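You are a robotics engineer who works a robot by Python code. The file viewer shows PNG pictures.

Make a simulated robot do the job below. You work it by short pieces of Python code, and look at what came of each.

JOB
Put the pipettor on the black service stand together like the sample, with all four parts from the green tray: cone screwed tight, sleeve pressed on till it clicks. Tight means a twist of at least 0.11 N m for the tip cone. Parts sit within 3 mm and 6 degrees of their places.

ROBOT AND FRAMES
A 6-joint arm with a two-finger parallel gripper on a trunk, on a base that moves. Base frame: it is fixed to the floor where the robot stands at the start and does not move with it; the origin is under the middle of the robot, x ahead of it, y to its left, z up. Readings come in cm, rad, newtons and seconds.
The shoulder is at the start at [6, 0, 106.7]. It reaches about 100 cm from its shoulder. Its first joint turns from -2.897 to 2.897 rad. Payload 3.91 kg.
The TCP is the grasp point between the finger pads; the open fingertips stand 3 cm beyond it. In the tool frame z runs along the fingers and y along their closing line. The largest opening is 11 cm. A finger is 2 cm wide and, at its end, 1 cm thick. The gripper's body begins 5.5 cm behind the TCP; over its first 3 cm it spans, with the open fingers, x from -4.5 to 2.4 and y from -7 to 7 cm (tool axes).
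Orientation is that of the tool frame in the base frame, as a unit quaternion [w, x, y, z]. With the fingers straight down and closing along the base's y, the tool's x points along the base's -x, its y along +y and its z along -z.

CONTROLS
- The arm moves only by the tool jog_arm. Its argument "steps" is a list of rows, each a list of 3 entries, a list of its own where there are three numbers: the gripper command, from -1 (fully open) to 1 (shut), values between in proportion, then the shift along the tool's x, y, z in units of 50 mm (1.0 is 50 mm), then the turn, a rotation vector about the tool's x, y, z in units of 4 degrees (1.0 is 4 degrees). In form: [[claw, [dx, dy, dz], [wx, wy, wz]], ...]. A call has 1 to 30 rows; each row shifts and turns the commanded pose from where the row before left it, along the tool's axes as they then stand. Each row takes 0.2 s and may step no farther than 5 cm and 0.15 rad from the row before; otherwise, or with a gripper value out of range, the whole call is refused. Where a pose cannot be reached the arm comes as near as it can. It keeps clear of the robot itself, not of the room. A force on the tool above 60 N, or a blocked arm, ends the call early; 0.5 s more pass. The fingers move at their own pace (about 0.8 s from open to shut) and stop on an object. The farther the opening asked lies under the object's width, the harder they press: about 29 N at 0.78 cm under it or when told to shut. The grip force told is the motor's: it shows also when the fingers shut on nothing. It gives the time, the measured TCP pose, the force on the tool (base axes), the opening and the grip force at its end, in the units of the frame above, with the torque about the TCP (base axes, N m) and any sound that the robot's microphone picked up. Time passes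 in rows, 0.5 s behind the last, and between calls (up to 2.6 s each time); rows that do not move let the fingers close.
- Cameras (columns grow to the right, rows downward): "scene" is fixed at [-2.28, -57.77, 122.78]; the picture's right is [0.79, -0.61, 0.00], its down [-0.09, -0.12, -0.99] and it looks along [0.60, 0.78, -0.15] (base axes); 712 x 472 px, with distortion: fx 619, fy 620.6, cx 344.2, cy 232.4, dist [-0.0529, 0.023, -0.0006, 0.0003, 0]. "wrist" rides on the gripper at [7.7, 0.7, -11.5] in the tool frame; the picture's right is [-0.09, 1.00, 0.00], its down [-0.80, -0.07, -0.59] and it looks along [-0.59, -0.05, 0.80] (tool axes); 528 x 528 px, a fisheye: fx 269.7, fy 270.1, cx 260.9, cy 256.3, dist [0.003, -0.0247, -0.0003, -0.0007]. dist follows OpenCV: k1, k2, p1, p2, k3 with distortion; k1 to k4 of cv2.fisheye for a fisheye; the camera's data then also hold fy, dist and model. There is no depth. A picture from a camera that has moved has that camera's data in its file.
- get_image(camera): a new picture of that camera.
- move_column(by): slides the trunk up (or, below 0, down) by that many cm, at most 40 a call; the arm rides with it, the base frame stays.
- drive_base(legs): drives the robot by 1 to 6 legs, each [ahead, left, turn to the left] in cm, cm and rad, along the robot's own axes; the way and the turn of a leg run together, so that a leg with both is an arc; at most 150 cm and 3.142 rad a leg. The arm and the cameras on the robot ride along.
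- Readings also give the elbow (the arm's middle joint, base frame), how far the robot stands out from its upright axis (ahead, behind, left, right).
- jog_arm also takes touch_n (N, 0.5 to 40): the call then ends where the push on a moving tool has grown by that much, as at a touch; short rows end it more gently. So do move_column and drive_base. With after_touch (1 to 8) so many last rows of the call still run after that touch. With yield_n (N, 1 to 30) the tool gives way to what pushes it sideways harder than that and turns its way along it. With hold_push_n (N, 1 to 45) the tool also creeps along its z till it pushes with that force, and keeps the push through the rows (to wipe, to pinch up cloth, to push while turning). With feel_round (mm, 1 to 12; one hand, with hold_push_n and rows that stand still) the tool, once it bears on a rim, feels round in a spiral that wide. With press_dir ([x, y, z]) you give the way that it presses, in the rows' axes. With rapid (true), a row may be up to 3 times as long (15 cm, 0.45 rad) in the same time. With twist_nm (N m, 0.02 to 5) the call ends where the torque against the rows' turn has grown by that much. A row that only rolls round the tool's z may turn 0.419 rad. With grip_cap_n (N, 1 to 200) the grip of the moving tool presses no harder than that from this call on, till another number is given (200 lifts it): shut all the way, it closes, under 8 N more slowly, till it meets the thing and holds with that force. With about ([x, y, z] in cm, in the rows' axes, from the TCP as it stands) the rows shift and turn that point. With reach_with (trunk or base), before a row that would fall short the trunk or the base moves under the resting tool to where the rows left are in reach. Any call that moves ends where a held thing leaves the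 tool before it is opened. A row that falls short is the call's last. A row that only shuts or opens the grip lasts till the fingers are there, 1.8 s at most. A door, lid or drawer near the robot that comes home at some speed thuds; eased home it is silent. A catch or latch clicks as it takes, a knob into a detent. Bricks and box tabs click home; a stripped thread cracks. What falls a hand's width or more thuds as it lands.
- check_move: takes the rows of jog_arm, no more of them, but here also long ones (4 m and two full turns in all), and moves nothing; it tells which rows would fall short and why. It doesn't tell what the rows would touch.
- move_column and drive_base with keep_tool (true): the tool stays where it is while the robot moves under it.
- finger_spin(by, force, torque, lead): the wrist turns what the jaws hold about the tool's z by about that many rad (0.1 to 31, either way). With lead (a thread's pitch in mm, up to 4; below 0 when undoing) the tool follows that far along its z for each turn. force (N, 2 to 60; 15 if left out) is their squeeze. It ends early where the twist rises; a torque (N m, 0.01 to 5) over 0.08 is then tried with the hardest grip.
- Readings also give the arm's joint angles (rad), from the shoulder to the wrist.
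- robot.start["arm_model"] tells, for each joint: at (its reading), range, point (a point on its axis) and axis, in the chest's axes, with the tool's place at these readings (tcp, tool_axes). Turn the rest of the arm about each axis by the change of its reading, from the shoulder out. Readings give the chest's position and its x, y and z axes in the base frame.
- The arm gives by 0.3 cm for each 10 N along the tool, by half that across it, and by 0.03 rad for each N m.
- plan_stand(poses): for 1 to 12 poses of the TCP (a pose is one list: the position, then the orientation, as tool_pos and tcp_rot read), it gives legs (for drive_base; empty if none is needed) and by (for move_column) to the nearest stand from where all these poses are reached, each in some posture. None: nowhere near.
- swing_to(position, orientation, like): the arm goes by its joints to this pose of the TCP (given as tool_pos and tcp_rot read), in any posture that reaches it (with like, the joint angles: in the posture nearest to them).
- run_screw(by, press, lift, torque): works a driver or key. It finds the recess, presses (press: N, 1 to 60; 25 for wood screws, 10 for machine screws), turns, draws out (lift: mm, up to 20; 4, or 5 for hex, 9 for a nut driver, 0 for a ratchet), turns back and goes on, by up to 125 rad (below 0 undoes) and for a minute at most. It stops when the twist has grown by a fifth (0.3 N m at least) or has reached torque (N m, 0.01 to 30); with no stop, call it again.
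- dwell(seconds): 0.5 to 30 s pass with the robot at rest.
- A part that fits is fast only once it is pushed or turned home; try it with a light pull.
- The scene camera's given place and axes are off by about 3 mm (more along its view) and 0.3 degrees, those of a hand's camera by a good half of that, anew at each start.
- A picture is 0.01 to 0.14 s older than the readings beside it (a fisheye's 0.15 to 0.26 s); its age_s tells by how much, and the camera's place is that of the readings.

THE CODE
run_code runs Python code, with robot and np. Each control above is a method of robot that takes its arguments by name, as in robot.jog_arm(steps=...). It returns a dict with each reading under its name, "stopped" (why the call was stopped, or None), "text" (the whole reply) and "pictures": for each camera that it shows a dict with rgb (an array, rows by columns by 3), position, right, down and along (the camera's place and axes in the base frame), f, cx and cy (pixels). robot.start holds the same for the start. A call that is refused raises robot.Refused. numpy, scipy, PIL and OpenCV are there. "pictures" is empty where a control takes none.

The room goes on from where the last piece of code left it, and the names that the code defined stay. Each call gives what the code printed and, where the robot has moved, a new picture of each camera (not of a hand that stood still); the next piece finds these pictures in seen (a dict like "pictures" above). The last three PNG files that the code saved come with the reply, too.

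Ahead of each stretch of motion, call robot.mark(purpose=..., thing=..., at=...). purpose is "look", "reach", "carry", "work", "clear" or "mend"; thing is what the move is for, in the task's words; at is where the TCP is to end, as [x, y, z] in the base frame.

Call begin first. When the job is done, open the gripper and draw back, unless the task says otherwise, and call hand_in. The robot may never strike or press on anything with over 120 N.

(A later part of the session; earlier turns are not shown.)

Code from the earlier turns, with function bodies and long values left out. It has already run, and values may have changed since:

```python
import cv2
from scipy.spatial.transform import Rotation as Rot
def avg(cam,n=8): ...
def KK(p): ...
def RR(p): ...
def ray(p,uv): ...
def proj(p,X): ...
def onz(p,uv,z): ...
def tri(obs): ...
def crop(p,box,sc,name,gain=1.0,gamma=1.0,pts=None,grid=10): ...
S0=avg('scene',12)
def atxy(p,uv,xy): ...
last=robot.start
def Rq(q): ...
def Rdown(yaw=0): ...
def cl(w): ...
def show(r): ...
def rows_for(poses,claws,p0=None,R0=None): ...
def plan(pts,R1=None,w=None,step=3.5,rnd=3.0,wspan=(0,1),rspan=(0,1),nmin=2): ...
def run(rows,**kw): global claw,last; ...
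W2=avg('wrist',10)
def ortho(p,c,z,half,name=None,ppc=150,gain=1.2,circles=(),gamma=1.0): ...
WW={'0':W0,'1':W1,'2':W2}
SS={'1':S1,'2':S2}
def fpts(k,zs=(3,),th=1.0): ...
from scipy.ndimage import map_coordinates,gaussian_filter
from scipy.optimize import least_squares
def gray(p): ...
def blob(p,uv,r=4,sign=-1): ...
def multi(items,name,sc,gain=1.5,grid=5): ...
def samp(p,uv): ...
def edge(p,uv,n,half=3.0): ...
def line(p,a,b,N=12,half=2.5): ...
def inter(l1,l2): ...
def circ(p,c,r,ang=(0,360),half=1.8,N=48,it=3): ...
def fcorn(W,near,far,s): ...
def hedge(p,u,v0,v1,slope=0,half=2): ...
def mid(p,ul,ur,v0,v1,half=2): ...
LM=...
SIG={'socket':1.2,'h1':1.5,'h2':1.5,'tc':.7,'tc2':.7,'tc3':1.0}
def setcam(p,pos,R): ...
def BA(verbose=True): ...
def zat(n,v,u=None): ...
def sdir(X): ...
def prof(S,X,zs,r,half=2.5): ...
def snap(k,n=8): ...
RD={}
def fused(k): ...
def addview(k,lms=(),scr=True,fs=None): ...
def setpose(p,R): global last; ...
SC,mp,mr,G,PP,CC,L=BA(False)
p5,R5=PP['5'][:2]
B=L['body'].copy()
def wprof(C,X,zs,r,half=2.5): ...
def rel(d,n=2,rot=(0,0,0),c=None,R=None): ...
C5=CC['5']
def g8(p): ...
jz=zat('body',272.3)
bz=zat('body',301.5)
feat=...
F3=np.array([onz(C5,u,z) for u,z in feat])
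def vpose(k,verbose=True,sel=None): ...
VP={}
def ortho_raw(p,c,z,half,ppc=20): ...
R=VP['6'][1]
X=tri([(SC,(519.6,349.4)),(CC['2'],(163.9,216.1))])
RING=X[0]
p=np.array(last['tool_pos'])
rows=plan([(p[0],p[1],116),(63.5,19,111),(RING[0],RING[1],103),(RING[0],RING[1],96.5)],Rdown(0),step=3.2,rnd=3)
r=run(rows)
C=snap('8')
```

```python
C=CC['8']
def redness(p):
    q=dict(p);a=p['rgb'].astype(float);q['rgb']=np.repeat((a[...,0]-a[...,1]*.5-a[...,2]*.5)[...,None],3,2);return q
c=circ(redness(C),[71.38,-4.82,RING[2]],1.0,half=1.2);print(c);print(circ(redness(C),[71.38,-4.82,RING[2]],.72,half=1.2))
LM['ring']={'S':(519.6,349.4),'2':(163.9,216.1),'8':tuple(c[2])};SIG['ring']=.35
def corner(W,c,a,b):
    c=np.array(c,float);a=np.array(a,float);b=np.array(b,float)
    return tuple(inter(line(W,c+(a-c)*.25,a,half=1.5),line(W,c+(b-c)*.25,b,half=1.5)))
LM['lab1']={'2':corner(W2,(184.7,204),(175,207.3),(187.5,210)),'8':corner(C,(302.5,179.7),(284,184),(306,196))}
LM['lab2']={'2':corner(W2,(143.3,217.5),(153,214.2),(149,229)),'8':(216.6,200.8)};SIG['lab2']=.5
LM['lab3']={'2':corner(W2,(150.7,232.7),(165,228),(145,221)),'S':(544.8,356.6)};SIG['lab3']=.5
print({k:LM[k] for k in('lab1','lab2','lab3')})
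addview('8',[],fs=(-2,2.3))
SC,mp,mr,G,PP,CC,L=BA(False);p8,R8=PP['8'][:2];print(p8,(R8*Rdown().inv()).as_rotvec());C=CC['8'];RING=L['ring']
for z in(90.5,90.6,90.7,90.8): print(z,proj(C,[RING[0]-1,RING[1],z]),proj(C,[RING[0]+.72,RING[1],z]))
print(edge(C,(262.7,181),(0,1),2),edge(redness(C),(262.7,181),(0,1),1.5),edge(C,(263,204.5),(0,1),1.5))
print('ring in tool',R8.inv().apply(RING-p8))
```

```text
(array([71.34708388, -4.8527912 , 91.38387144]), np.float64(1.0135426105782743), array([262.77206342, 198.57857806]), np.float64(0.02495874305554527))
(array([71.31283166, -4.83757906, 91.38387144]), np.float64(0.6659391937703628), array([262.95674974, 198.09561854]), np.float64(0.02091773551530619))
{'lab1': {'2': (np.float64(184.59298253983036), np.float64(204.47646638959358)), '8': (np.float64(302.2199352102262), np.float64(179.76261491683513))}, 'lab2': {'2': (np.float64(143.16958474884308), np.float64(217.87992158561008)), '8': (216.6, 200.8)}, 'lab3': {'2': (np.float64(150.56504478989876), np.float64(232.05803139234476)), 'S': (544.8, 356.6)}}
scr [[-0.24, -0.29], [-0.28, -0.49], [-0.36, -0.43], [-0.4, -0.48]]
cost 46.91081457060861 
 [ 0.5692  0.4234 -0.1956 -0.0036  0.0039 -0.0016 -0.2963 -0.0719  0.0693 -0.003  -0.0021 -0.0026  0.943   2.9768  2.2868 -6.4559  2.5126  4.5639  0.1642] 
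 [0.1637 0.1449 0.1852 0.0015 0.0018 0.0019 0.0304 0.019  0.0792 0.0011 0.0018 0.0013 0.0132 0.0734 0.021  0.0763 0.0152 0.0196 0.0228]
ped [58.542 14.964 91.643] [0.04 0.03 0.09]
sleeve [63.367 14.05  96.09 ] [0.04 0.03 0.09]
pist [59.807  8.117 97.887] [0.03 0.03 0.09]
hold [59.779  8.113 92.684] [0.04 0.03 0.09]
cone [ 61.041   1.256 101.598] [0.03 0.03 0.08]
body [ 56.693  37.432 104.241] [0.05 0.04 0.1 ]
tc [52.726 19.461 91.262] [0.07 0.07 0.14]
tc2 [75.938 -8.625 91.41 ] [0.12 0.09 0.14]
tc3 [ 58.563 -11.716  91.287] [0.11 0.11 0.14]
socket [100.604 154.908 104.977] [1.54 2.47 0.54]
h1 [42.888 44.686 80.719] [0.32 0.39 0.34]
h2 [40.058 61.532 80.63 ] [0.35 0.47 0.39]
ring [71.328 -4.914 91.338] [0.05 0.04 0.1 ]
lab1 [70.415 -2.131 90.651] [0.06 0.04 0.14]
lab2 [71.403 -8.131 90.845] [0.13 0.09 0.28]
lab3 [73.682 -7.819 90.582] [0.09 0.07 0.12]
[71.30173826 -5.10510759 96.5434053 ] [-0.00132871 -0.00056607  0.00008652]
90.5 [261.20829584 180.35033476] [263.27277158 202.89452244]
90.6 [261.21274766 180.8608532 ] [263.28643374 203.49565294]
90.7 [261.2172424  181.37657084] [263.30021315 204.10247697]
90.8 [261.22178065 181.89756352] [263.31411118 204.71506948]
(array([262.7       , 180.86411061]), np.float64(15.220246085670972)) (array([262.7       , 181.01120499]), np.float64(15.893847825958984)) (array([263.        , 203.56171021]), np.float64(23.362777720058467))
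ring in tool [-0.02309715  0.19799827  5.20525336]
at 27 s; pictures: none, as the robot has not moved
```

```python
rows=rel([0.01,0.19,-2.0],4,R=R8)+rel([0,0,-0.5],2,R=R8)+rel([0,0,-0.3],2,R=R8)
r=run(rows,touch_n=3)
C=snap('9')
c=circ(redness(C),RING,1.0,half=1.5);p,R=fused('9');t=R.inv().apply(c[0]-p);print(c,t)
crop(C,(200,160,320,270),8,'a.png',1.3)
crop(SS['9'],(485,290,550,370),11,'b.png',1.5,pts=proj(SC,fpts('9')))
if r['stopped'] is None and abs(t[0])<.2 and abs(t[1])<.2 and 93.6<p[2]<93.88:
    r=run([[1,[0,0,0],[0,0,0]]],grip_cap_n=15)
    C=snap('10');crop(C,(200,160,320,270),8,'c.png',1.3)
```

```text
{'stopped': None, 't': 28.8, 'tool_pos': [71.27, -4.78, 93.86], 'tcp_rot': [0.0, 0.001, 1.0, -0.001], 'force': [-0.4, -0.1, -0.7], 'torque': [-0.01, 0.02, -0.01], 'opening': 2.93, 'grip_force': 0.1, 'joint angles': [-0.026, 1.019, 0.0, 0.965, 0.0, 1.155, 0.026]}
fused [71.296 -4.846 93.782] rot [-0.0003 -0.0005  0.0003] | read rot [-0.002  0.    -0.002]
(array([71.20961885, -5.04630053, 91.33790736]), np.float64(1.0043579639623093), array([255.91990654, 216.9583301 ]), np.float64(0.01608556525326293)) [ 0.08790107 -0.19991271  2.44428658]
{'stopped': None, 't': 29.8, 'tool_pos': [71.27, -4.77, 93.81], 'tcp_rot': [-0.001, 0.001, 1.0, -0.001], 'force': [-0.2, 0.9, -0.6], 'mean force': [0.07, -0.06, 0.12], 'torque': [0.02, -0.04, 0.0], 'opening': 1.96, 'grip_force': 13.7, 'joint angles': [-0.026, 1.021, 0.0, 0.963, 0.0, 1.157, 0.026]}
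fused [71.287 -4.807 93.783] rot [-0.0005  0.0019 -0.0012] | read rot [-0.002  0.002 -0.002]
at 30 s; pictures: scene, wrist, a.png, b.png, c.png
```

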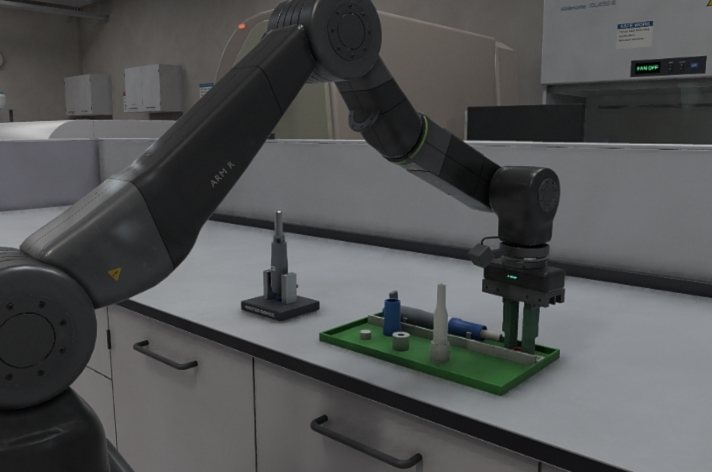

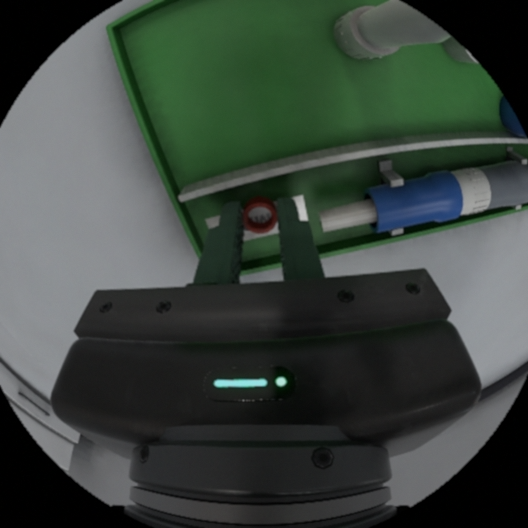

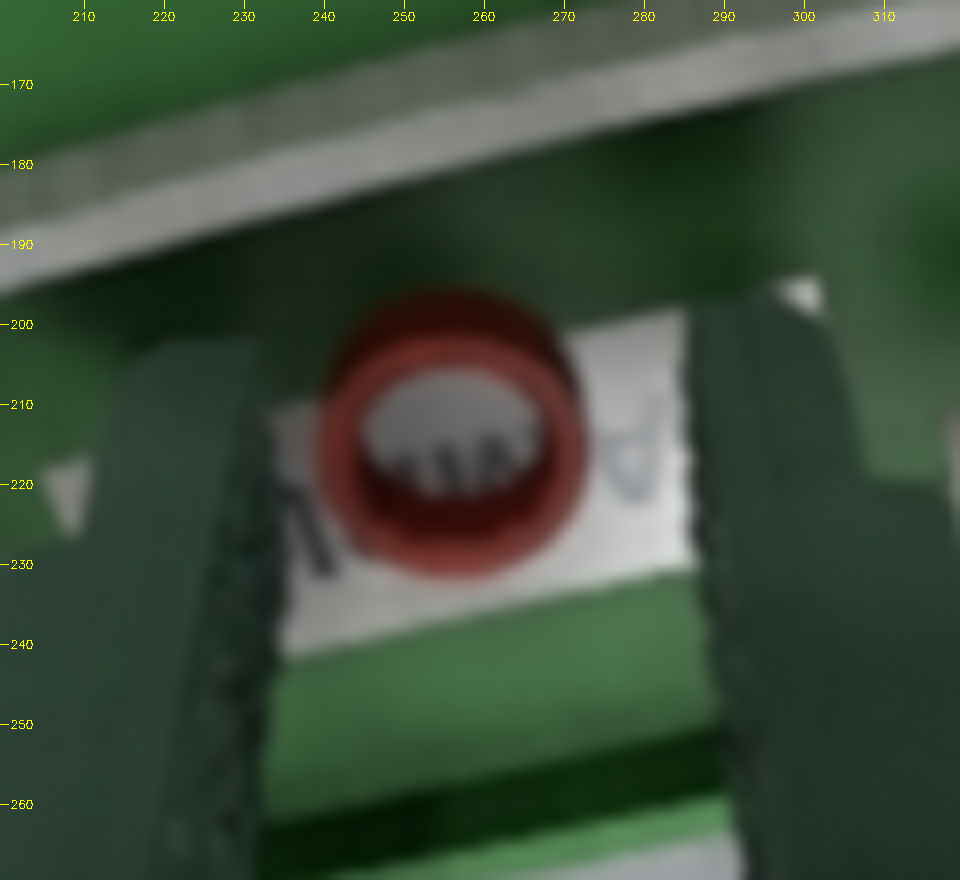

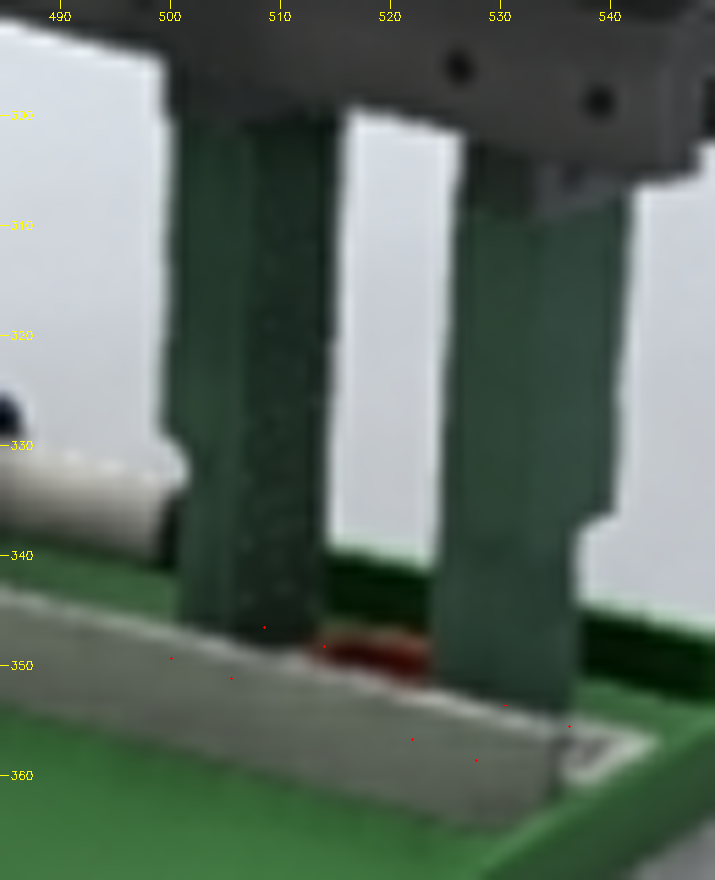

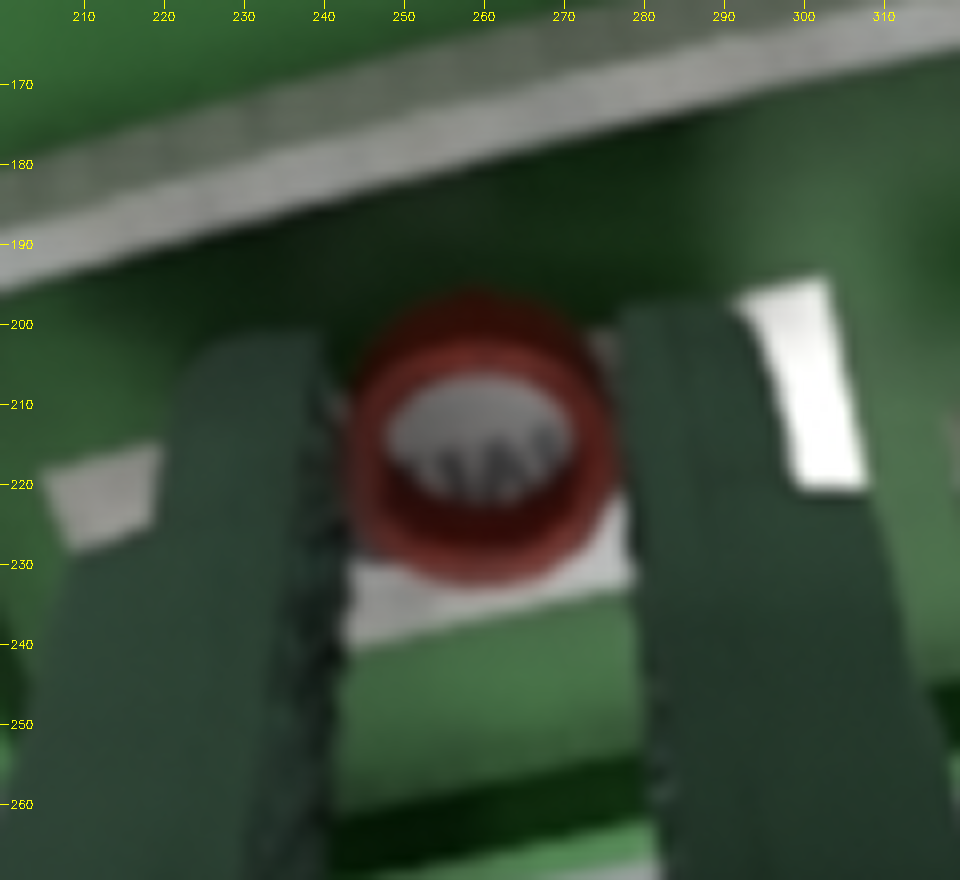

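```python
c=circ(redness(CC['10']),[71.25,-4.82,RING[2]],1.0,half=1.5);p,R=fused('10');ringT=R.inv().apply(c[0]-p);print(ringT)
print('piston in scene',prof(SS['10'],B,[105.4,105.8,106.2],.68).round(3))
setpose(*fused('10'));p=np.array(last['tool_pos'])
robot.mark(purpose='carry',thing='red seal ring',at=[B[0],B[1],107.4])
tx,ty=B[0]+.06,B[1]+.05
rows=plan([(p[0],p[1],102),(63.5,19,113),(tx,ty,116.5),(tx,ty,113.2)],Rdown(0),step=3.2,rnd=3)
r=run(rows)
snap('11');C=vpose('11')
PT=np.array([B[0],B[1],108.88])
crop(C,(210,150,310,250),9,'a.png',1.3,pts=proj(C,[PT]))
crop(SS['11'],(255,180,305,250),13,'b.png',1.5)
```

```text
[ 0.01307448 -0.00981293  2.44487606]
piston in scene [[105.4    -0.027   1.513]
 [105.8    -0.031   1.526]
 [106.2    -0.051   1.514]]
{'stopped': None, 't': 35.1, 'tool_pos': [56.67, 37.61, 113.0], 'tcp_rot': [0.005, 0.0, 1.0, 0.0], 'force': [-0.1, -0.3, -0.4], 'torque': [0.02, 0.01, 0.0], 'opening': 1.95, 'grip_force': 13.4, 'joint angles': [-0.744, 0.782, 0.0, 0.85, -0.005, 1.504, 0.744]}
fused [ 56.621  37.649 113.053] rot [-0.0006 -0.0084 -0.0006] | read rot [ 0.   -0.01  0.  ]
visual [ 56.545  37.409 113.151] [-0.0015 -0.0018 -0.0008] minus fused [-0.076 -0.24   0.098] [0, 1, 2, 3, 4, 5, 6, 7, 8, 9, 10, 11] rms 0.22
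at 35 s; pictures: scene, wrist, a.png, b.png
```

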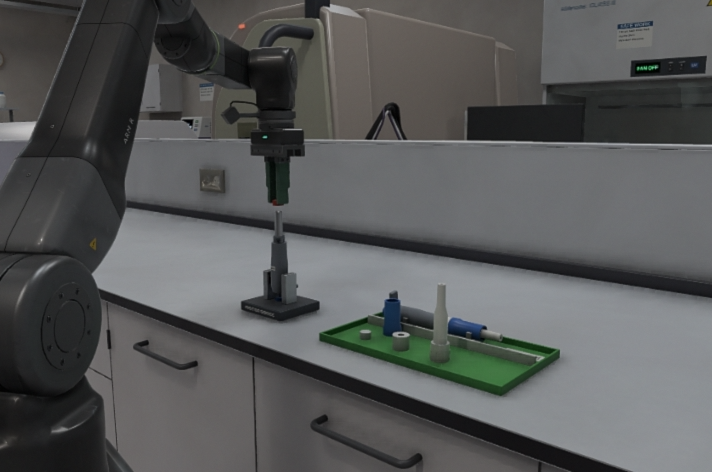

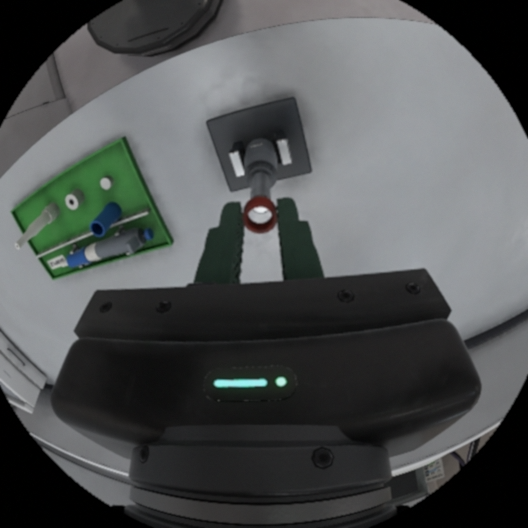

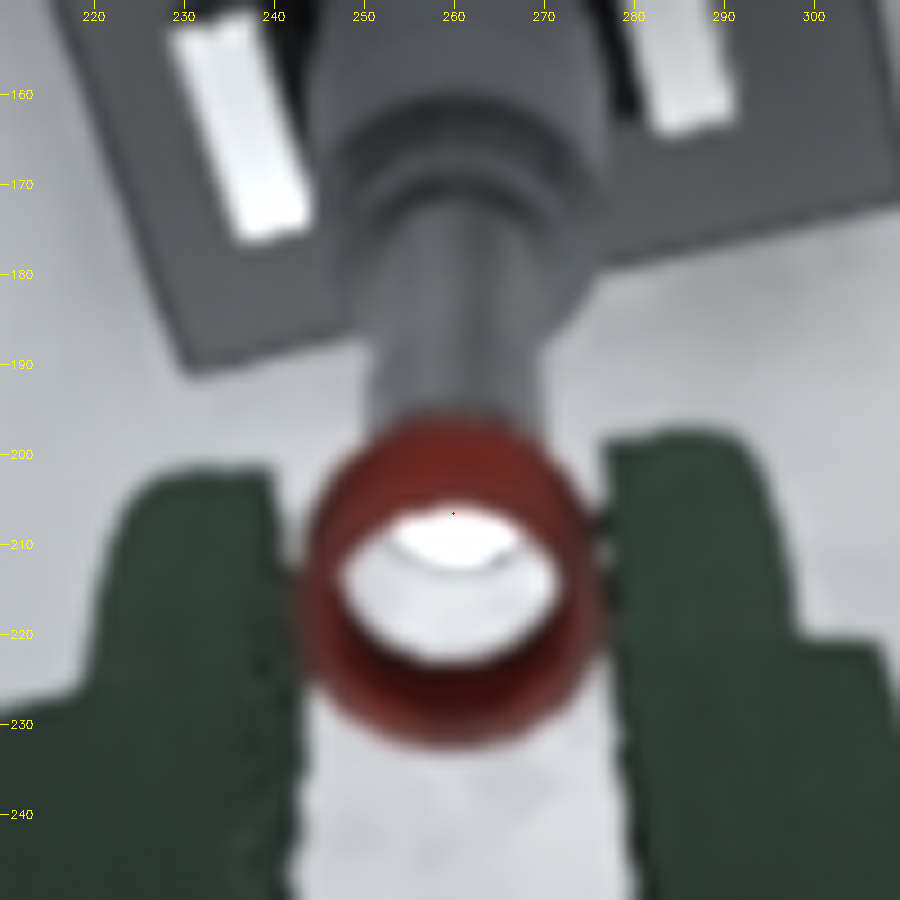

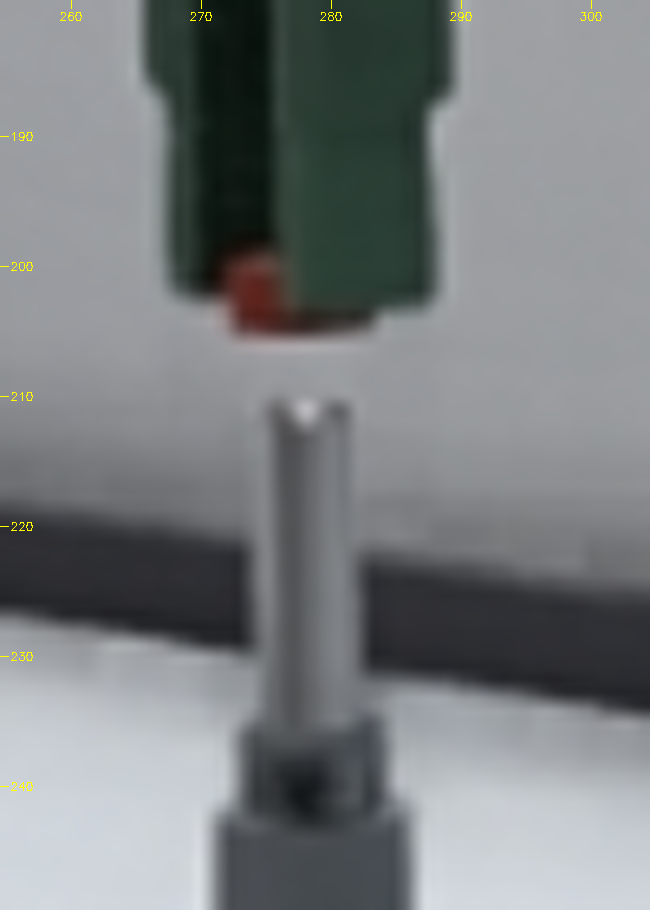

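```python
C5=CC['5'];B=L['body'].copy();F3=np.array([onz(C5,u,z) for u,z in feat]);C=vpose('11');p,R=VP['11']
PT=np.array([B[0],B[1],zat('body',210.9)]);print(PT,'ring bottom',zat('body',204.6),'tips',zat('body',202.7))
print('scene fingers',prof(SS['11'],B,[110.8,111.5,112.4,114,116],1.9).round(3).tolist())
print('scene piston',prof(SS['11'],B,[105.4,105.8,106.2,108.6],.68).round(3).tolist(),'ring',prof(SS['11'],B,[109.9,109.95],1.0).round(3).tolist())
print('wrist piston',wprof(C,B,[106.3,106.7,107.1,107.5],.68,1.5).round(3).tolist())
print('ring',circ(redness(C),p+R.apply(ringT),1.0,half=1.5),p+R.apply(ringT))
ortho(C,PT,PT[2],1.6,'a.png',ppc=250,gain=1.0,circles=[(B[0],B[1],.575)]);
```

```text
visual [ 56.529  37.427 113.149] [-0.001  -0.0028  0.001 ] minus fused [-0.092 -0.222  0.096] [0, 1, 2, 3, 4, 5, 6, 7, 8, 9, 10, 11] rms 0.21
[ 56.69325828  37.43183209 108.65      ] ring bottom 109.79 tips 110.13
scene fingers [[110.8, 0.008, 3.714], [111.5, -0.017, 3.656], [112.4, -0.018, 3.558], [114.0, 0.003, 4.237], [116.0, -0.009, 4.228]]
scene piston [[105.4, -0.017, 1.502], [105.8, -0.019, 1.514], [106.2, -0.041, 1.499], [108.6, 0.031, 0.389]] ring [[109.9, 0.011, 1.963], [109.95, 0.014, 1.973]]
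wrist piston [[106.3, 0.014, 1.37], [106.7, 0.002, 1.406], [107.1, 0.008, 1.405], [107.5, 0.019, 1.377]]
ring (array([ 56.53277721,  37.42306657, 110.70430806]), np.float64(1.0035809060031873), array([259.45813655, 217.97194672]), np.float64(0.05870884741185036)) [ 56.52242029  37.41485622 110.70430806]
at 35 s; pictures: a.png
```

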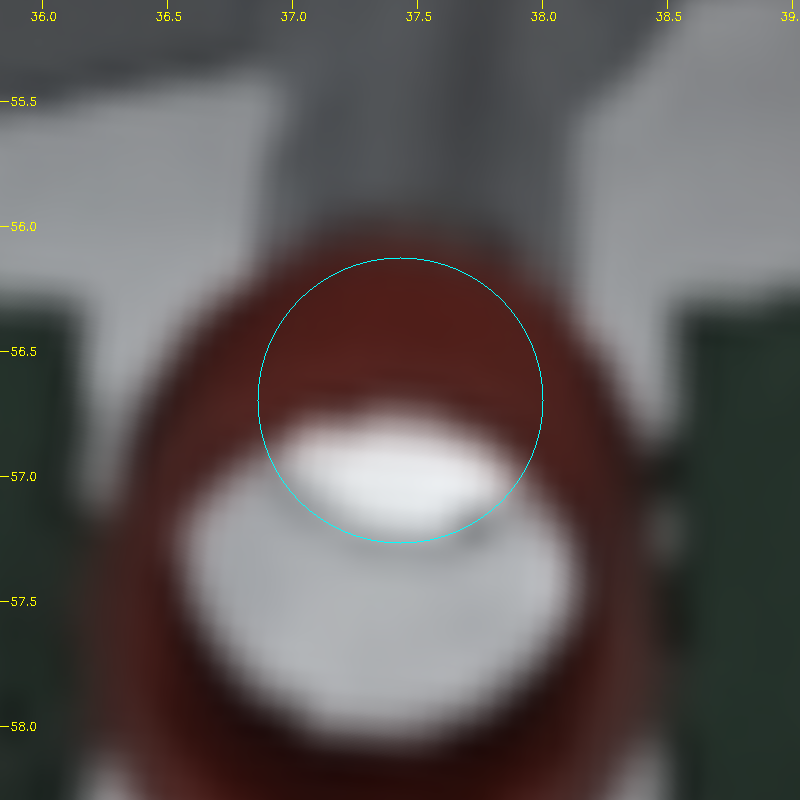

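```python
rows=rel([0.0,0.02,-0.7],2,R=R)+rel([0,0,-1.05],7,R=R)+rel([0,0,-3.2],8,R=R)+rel([0,0,-0.96],8,R=R)
r=run(rows,touch_n=2.5)
snap('12');C=vpose('12')
crop(C,(210,165,310,275),9,'a.png',1.5)
crop(SS['12'],(255,190,305,260),13,'b.png',1.7)
```

```text
{'stopped': "stopped in row 8: the force on the tool changed by as much as was asked; the commanded pose now lies on the row's line, as far along as the tool got", 't': 37.1, 'tool_pos': [56.58, 37.55, 111.72], 'tcp_rot': [0.004, 0.0, 1.0, -0.001], 'force': [-0.5, 0.7, 0.0], 'torque': [-0.01, 0.01, -0.01], 'opening': 1.95, 'grip_force': 13.7, 'joint angles': [-0.744, 0.789, 0.0, 0.874, -0.005, 1.473, 0.744]}
fused [ 56.671  37.55  111.733] rot [-0.001  -0.0083  0.0002] | read rot [-0.002 -0.008  0.   ]
visual [ 56.542  37.484 111.801] [-0.0024 -0.0099  0.0007] minus fused [-0.128 -0.066  0.068] [0, 1, 3, 4, 5, 6, 7, 8, 9, 10, 11] rms 0.11
at 37 s; pictures: scene, wrist, a.png, b.png
```

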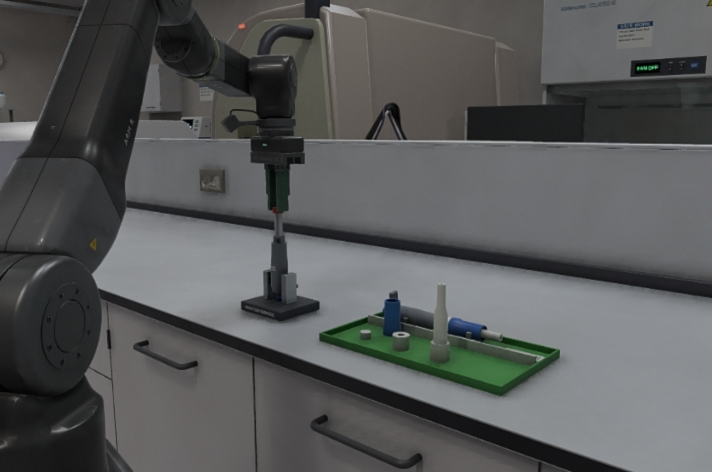

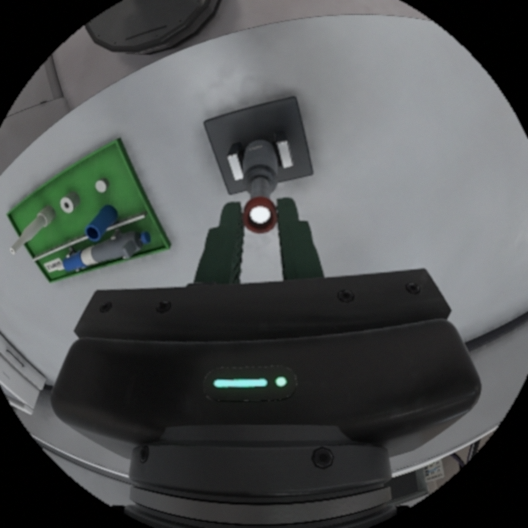

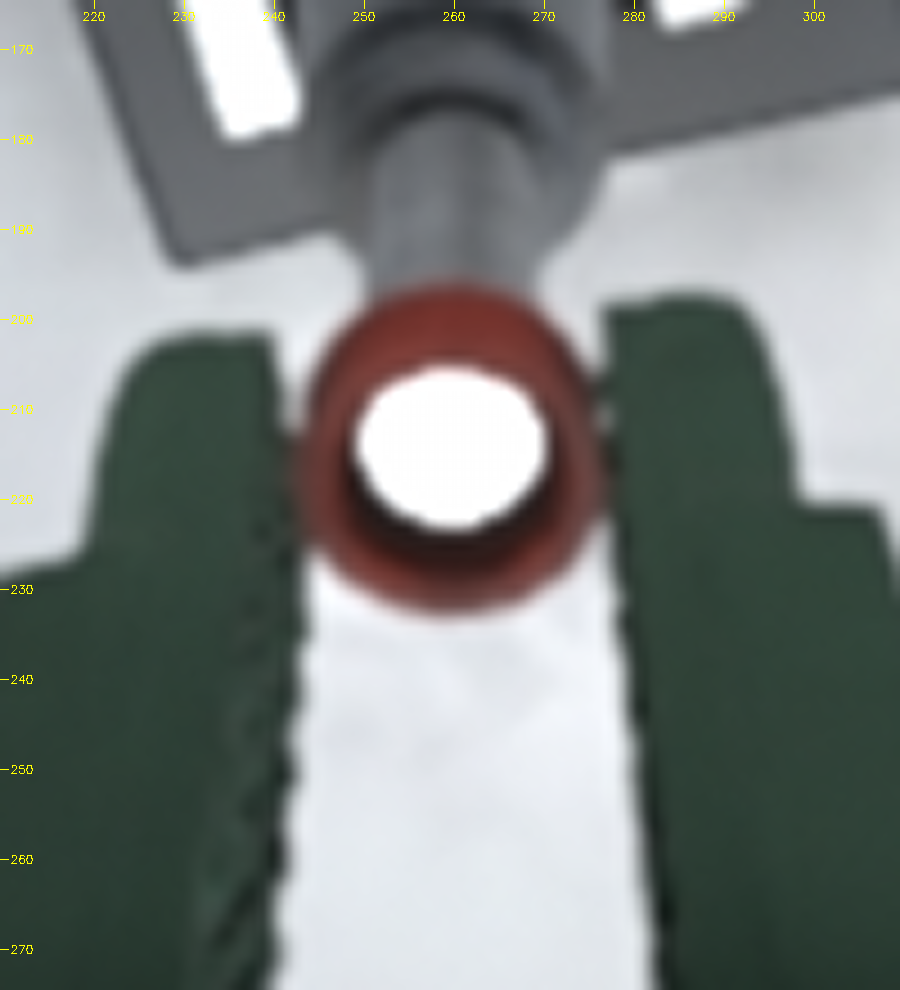

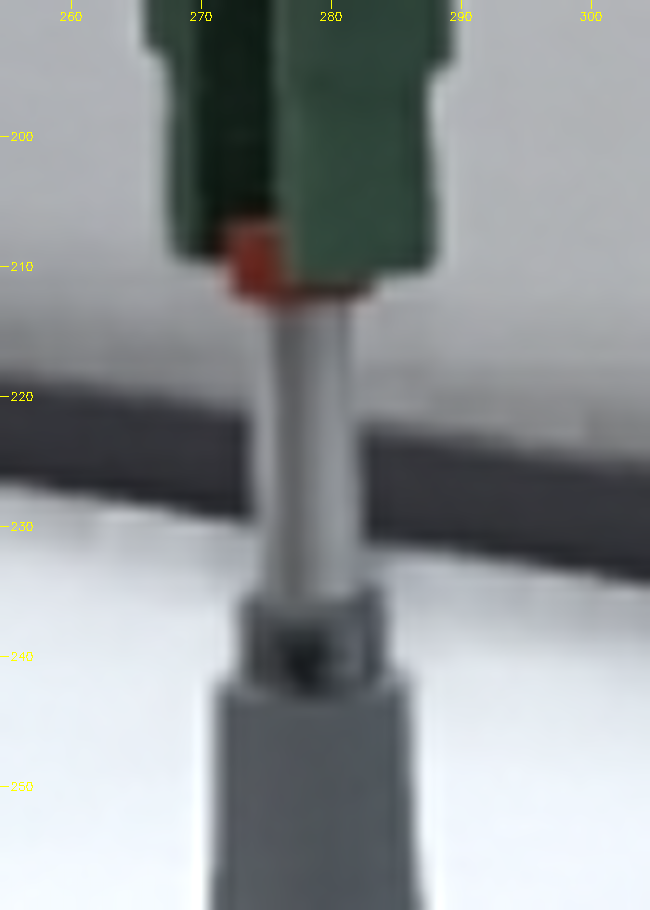

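```python
R=Rot.concatenate([VP['12'][1],fused('12')[1]]).mean()
print('scene fingers',prof(SS['12'],B,[109.5,110.2,111,113,115],1.9).round(3).tolist())
print('scene piston',prof(SS['12'],B,[105.4,105.8,106.2],.68).round(3).tolist())
rows=rel([0.0,-0.02,-0.75],5,R=R)+rel([0,0,-2.9],10,R=R)+rel([0,0,-1.08],9,R=R)
r=run(rows,touch_n=7);print(r['text'])
snap('13');C=vpose('13')
crop(C,(210,165,310,275),9,'a.png',1.5)
crop(SS['13'],(255,190,305,260),13,'b.png',1.7)
```

```text
scene fingers [[109.5, -0.012, 3.718], [110.2, -0.04, 3.665], [111.0, -0.039, 3.562], [113.0, -0.026, 4.216], [115.0, -0.04, 4.241]]
scene piston [[105.4, -0.018, 1.502], [105.8, -0.033, 1.517], [106.2, -0.05, 1.485]]
{'stopped': "stopped in row 24: the force on the tool changed by as much as was asked; the commanded pose now lies on the row's line, as far along as the tool got", 't': 42.6, 'tool_pos': [56.75, 37.64, 107.56], 'tcp_rot': [0.004, 0.0, 1.0, -0.001], 'force': [0.6, 0.1, 0.6], 'torque': [0.04, 0.0, -0.01], 'opening': 1.95, 'grip_force': 13.6, 'joint angles': [-0.744, 0.82, 0.0, 0.939, -0.005, 1.375, 0.745]}
t: 42.6
tool_pos: [56.75, 37.64, 107.56]
tcp_rot: [0.004, 0.0, 1.0, -0.001]
force: [0.6, 0.1, 0.6]
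torque: [0.04, 0.0, -0.01]
opening: 1.95
grip_force: 13.6
joint angles: [-0.744, 0.82, 0.0, 0.939, -0.005, 1.375, 0.745]
elbow: [26.44, 19.06, 139.81]
joints allow a turn about the tool's z of: [2.269, -3.665]
trunk travel left (down, up): [-48.3, 5.7]
robot x, y, heading: [0.3, 0.34, -0.002]
stands out: [61.6, 28.0, 47.6, 28.0]
chest position: [-0.04, 0.09, 106.68]
chest axes: [[1.0, 0.0, -0.0011], [0.0, 1.0, -0.0014], [0.0011, 0.0014, 1.0]]
stopped in row 24: the force on the tool changed by as much as was asked; the commanded pose now lies on the row's line, as far along as the tool got
fused [ 56.738  37.624 107.541] rot [-0.0013 -0.0079  0.0004] | read rot [-0.002 -0.008  0.   ]
visual [ 56.656  37.54  107.614] [-0.002  -0.0075  0.0005] minus fused [-0.082 -0.084  0.072] [0, 1, 3, 4, 5, 6, 7, 8, 9, 10, 11] rms 0.36
at 43 s; pictures: scene, wrist, a.png, b.png
```

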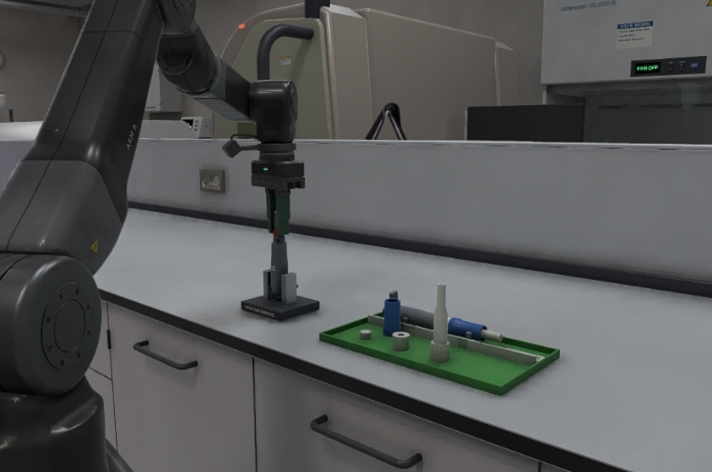

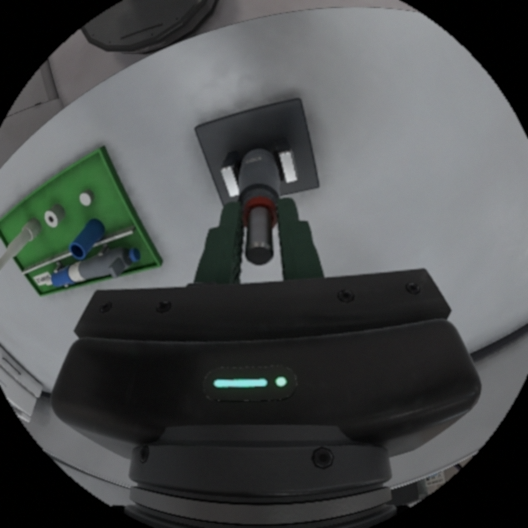

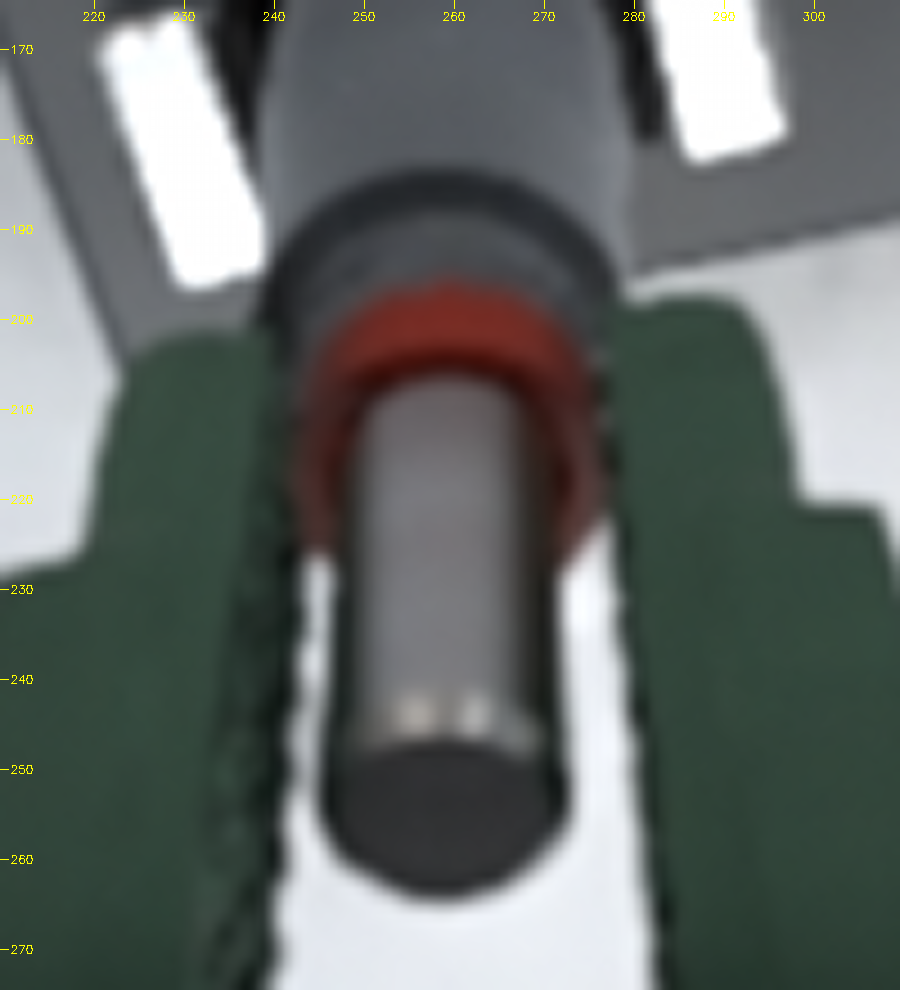

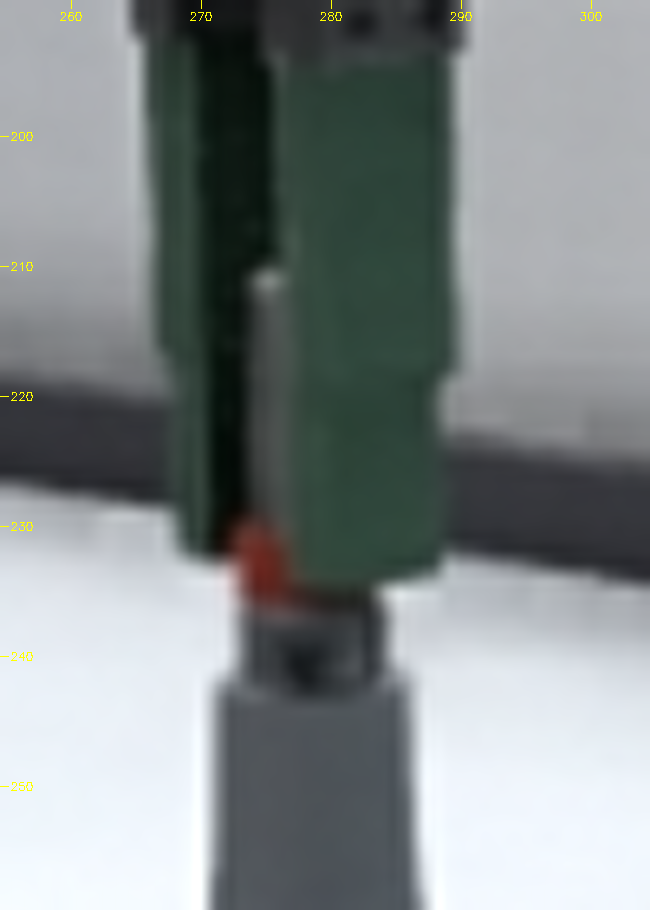

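```python
setpose(*fused('13'));p=np.array(last['tool_pos']);CN=L['cone'].copy()
robot.mark(purpose='clear',thing='red seal ring',at=[p[0],p[1],114])
r=robot.jog_arm(steps=[[cl(3.2),[0,0,0],[0,0,0]]],grip_cap_n=200);claw=cl(3.2);show(r)
assert r['opening']>2.8
robot.mark(purpose='reach',thing='tip cone',at=[CN[0],CN[1],97.2])
rows=plan([(p[0],p[1],116),(CN[0]-.05,CN[1]+.05,109.5),(CN[0]-.05,CN[1]+.05,102.5)],Rdown(0),step=3.2,rnd=3)
r=run(rows)
C=snap('14');p,R=fused('14')
c=circ(C,CN,.6,half=2.5);print(c,R.inv().apply(c[0]-p))
crop(C,(200,140,320,270),8,'a.png',1.2,pts=proj(C,[CN]))
multi([(SS['14'],(255,195,305,275)),(SS['14'],(405,245,475,325))],'b.png',11)
```

```text
{'stopped': None, 't': 44.0, 'tool_pos': [56.69, 37.45, 107.49], 'tcp_rot': [0.004, 0.0, 1.0, -0.001], 'force': [0.8, 0.4, -0.9], 'mean force': [0.04, 0.04, -0.04], 'torque': [0.0, -0.01, -0.04], 'opening': 3.15, 'grip_force': 0.1, 'joint angles': [-0.742, 0.819, 0.0, 0.942, -0.005, 1.375, 0.744]}
{'stopped': None, 't': 49.3, 'tool_pos': [61.01, 1.15, 102.36], 'tcp_rot': [-0.001, 0.0, 1.0, 0.0], 'force': [-0.1, -0.4, 0.3], 'torque': [-0.01, -0.01, 0.02], 'opening': 3.15, 'grip_force': 0.0, 'joint angles': [-0.14, 0.702, 0.0, 1.304, 0.0, 1.136, 0.14]}
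fused [ 60.994   1.182 102.406] rot [-0.0008  0.0025  0.0003] | read rot [0.    0.002 0.   ]
(array([ 61.02346074,   1.29378686, 101.5983849 ]), np.float64(0.5962003820878965), array([261.62616897, 233.08331441]), np.float64(0.06340242871603029)) [-0.03145385  0.11275883  0.80724316]
at 49 s; pictures: scene, wrist, a.png, b.png
```

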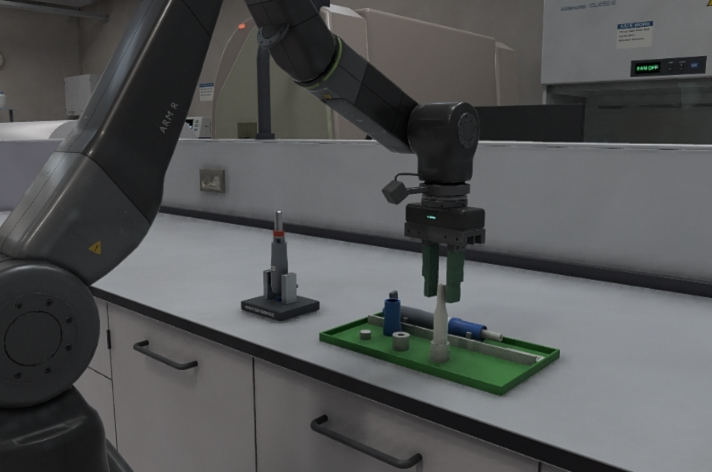

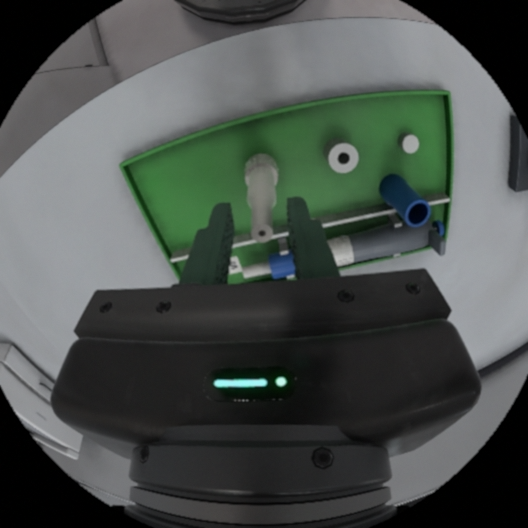

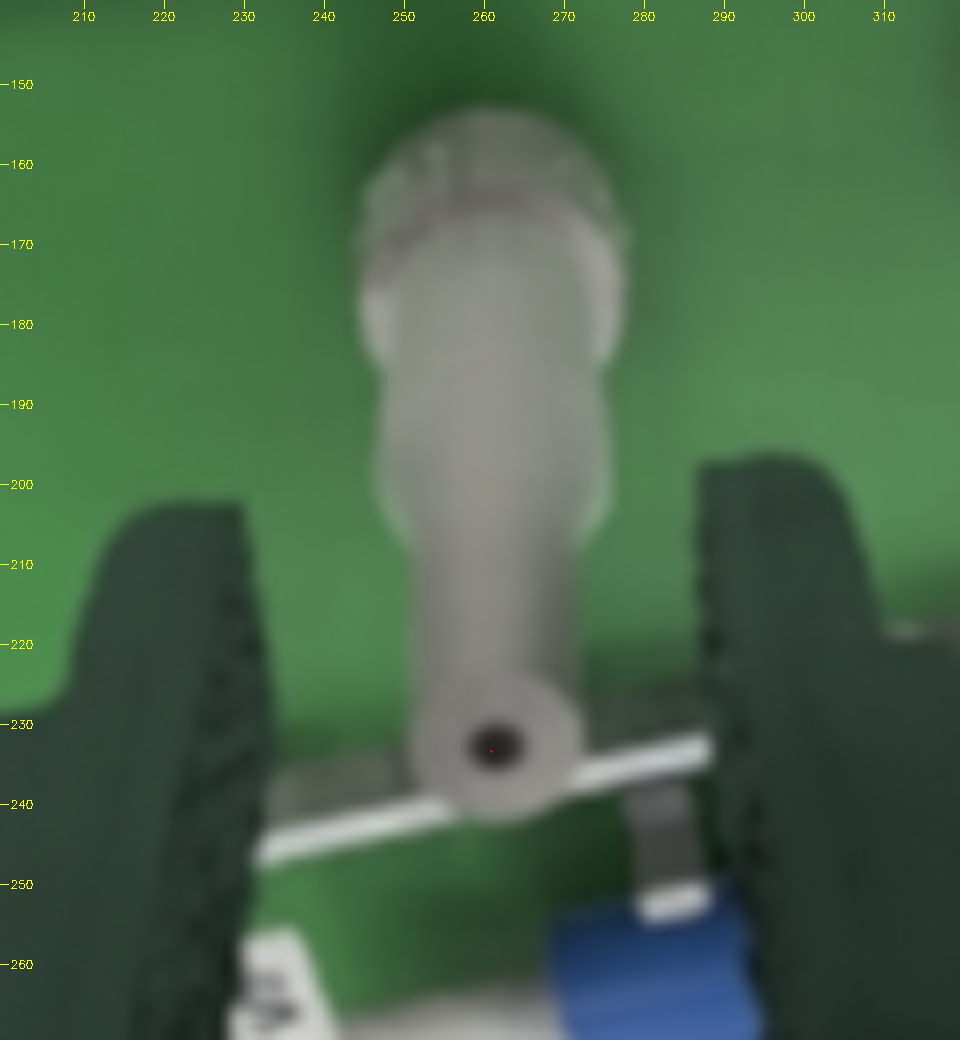

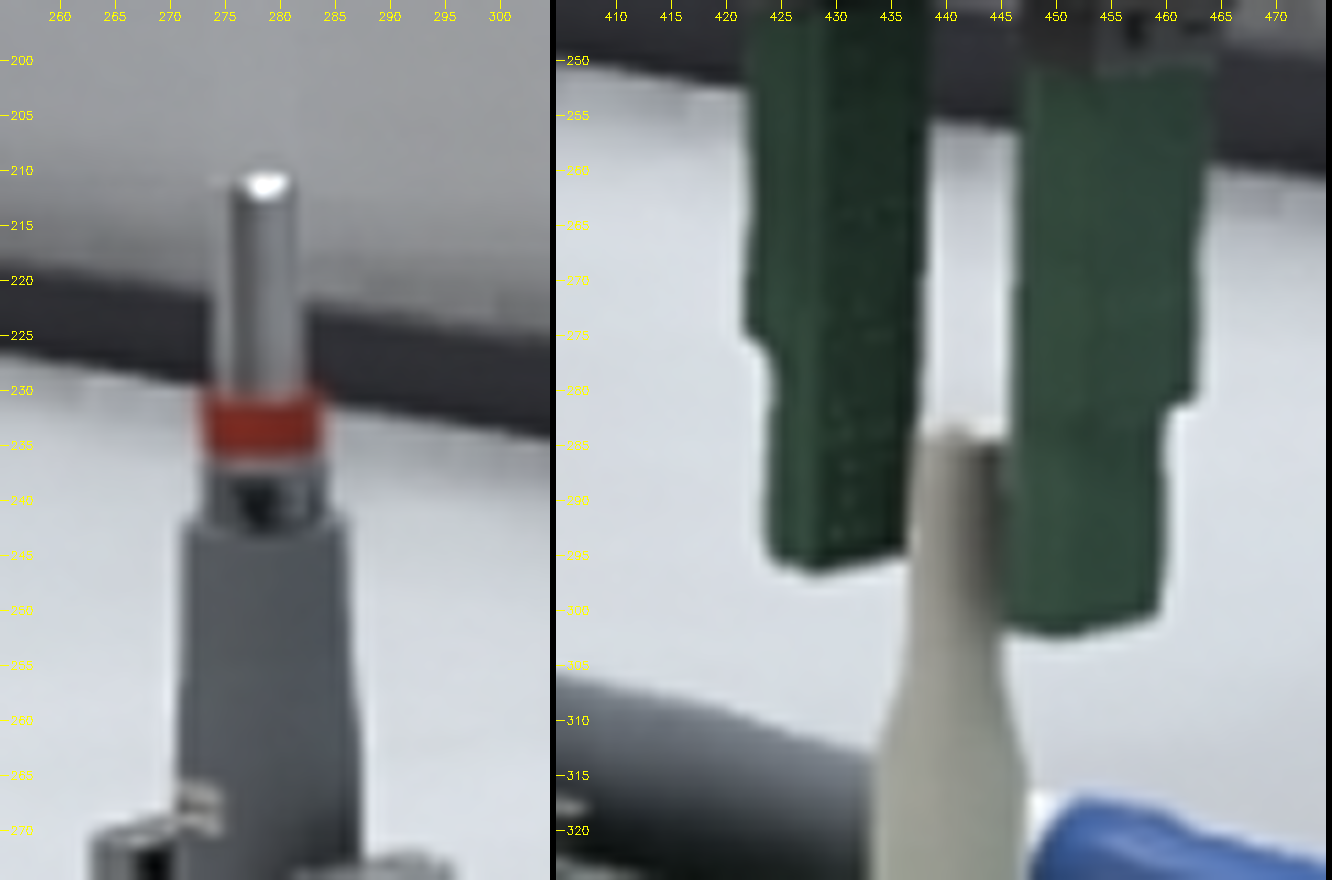

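```python
print('fingers',prof(SS['14'],CN,[100.5,101.2,103.5,104.5],2.6).round(3).tolist(),'gap',prof(SS['14'],CN,[102.5,103.5,104.5],.58).round(3).tolist(),'cone',prof(S0,CN,[99.5,100,100.5,101],.6).round(3).tolist())
rows=rel([0.02,0.06,-1.2],2,rot=(0,-.001,0),R=R)+rel([0,0,-3.3],3,R=R)+rel([0,0,-.7],2,R=R)
r=run(rows)
C=snap('15');p,R=fused('15')
h=blob(C,proj(C,CN),6) if proj(C,CN)[1]<275 else None;print(proj(C,CN),h)
print('fingers',prof(SS['15'],CN,[95.3,96,98.5,99.5,100.5],2.7,3).round(3).tolist())
print('cone from wrist',wprof(C,p,[93.6,94.4,95.2,96,96.8],1.0).round(3).tolist(),wprof(C,p,[99,100,101],.6).round(3).tolist())
crop(C,(200,160,320,290),8,'a.png',1.2,pts=proj(C,[CN]))
multi([(SS['15'],(405,255,475,370))],'b.png',9)
```

```text
fingers [[100.5, 0.082, 5.107], [101.2, 0.06, 5.043], [103.5, 0.079, 5.76], [104.5, 0.125, 5.709]] gap [[102.5, 0.058, 1.107], [103.5, 0.051, 1.116], [104.5, 0.06, 1.09]] cone [[99.5, -0.013, 1.208], [100.0, -0.017, 1.205], [100.5, -0.02, 1.191], [101.0, -0.015, 1.162]]
{'stopped': None, 't': 51.0, 'tool_pos': [60.94, 1.01, 97.33], 'tcp_rot': [-0.001, 0.0, 1.0, 0.0], 'force': [0.1, 0.5, -0.5], 'torque': [0.0, 0.02, -0.03], 'opening': 3.15, 'grip_force': 0.0, 'joint angles': [-0.14, 0.773, 0.0, 1.351, 0.0, 1.019, 0.138]}
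fused [60.98   1.059 97.285] rot [-0.0012  0.0014  0.0016] | read rot [0.    0.002 0.   ]
[264.45670116 304.53528667] None
fingers [[95.3, -0.299, 5.759], [96.0, -0.002, 5.105], [98.5, 0.042, 5.749], [99.5, 0.101, 5.702], [100.5, 0.076, 5.788]]
cone from wrist [[93.6, -0.079, 2.221], [94.4, -0.025, 2.091], [95.2, 0.088, 1.91], [96.0, 0.098, 1.919], [96.8, 0.069, 1.977]] [[99.0, 0.081, 1.267], [100.0, 0.079, 1.207], [101.0, 0.026, 1.218]]
at 51 s; pictures: scene, wrist, a.png, b.png
```

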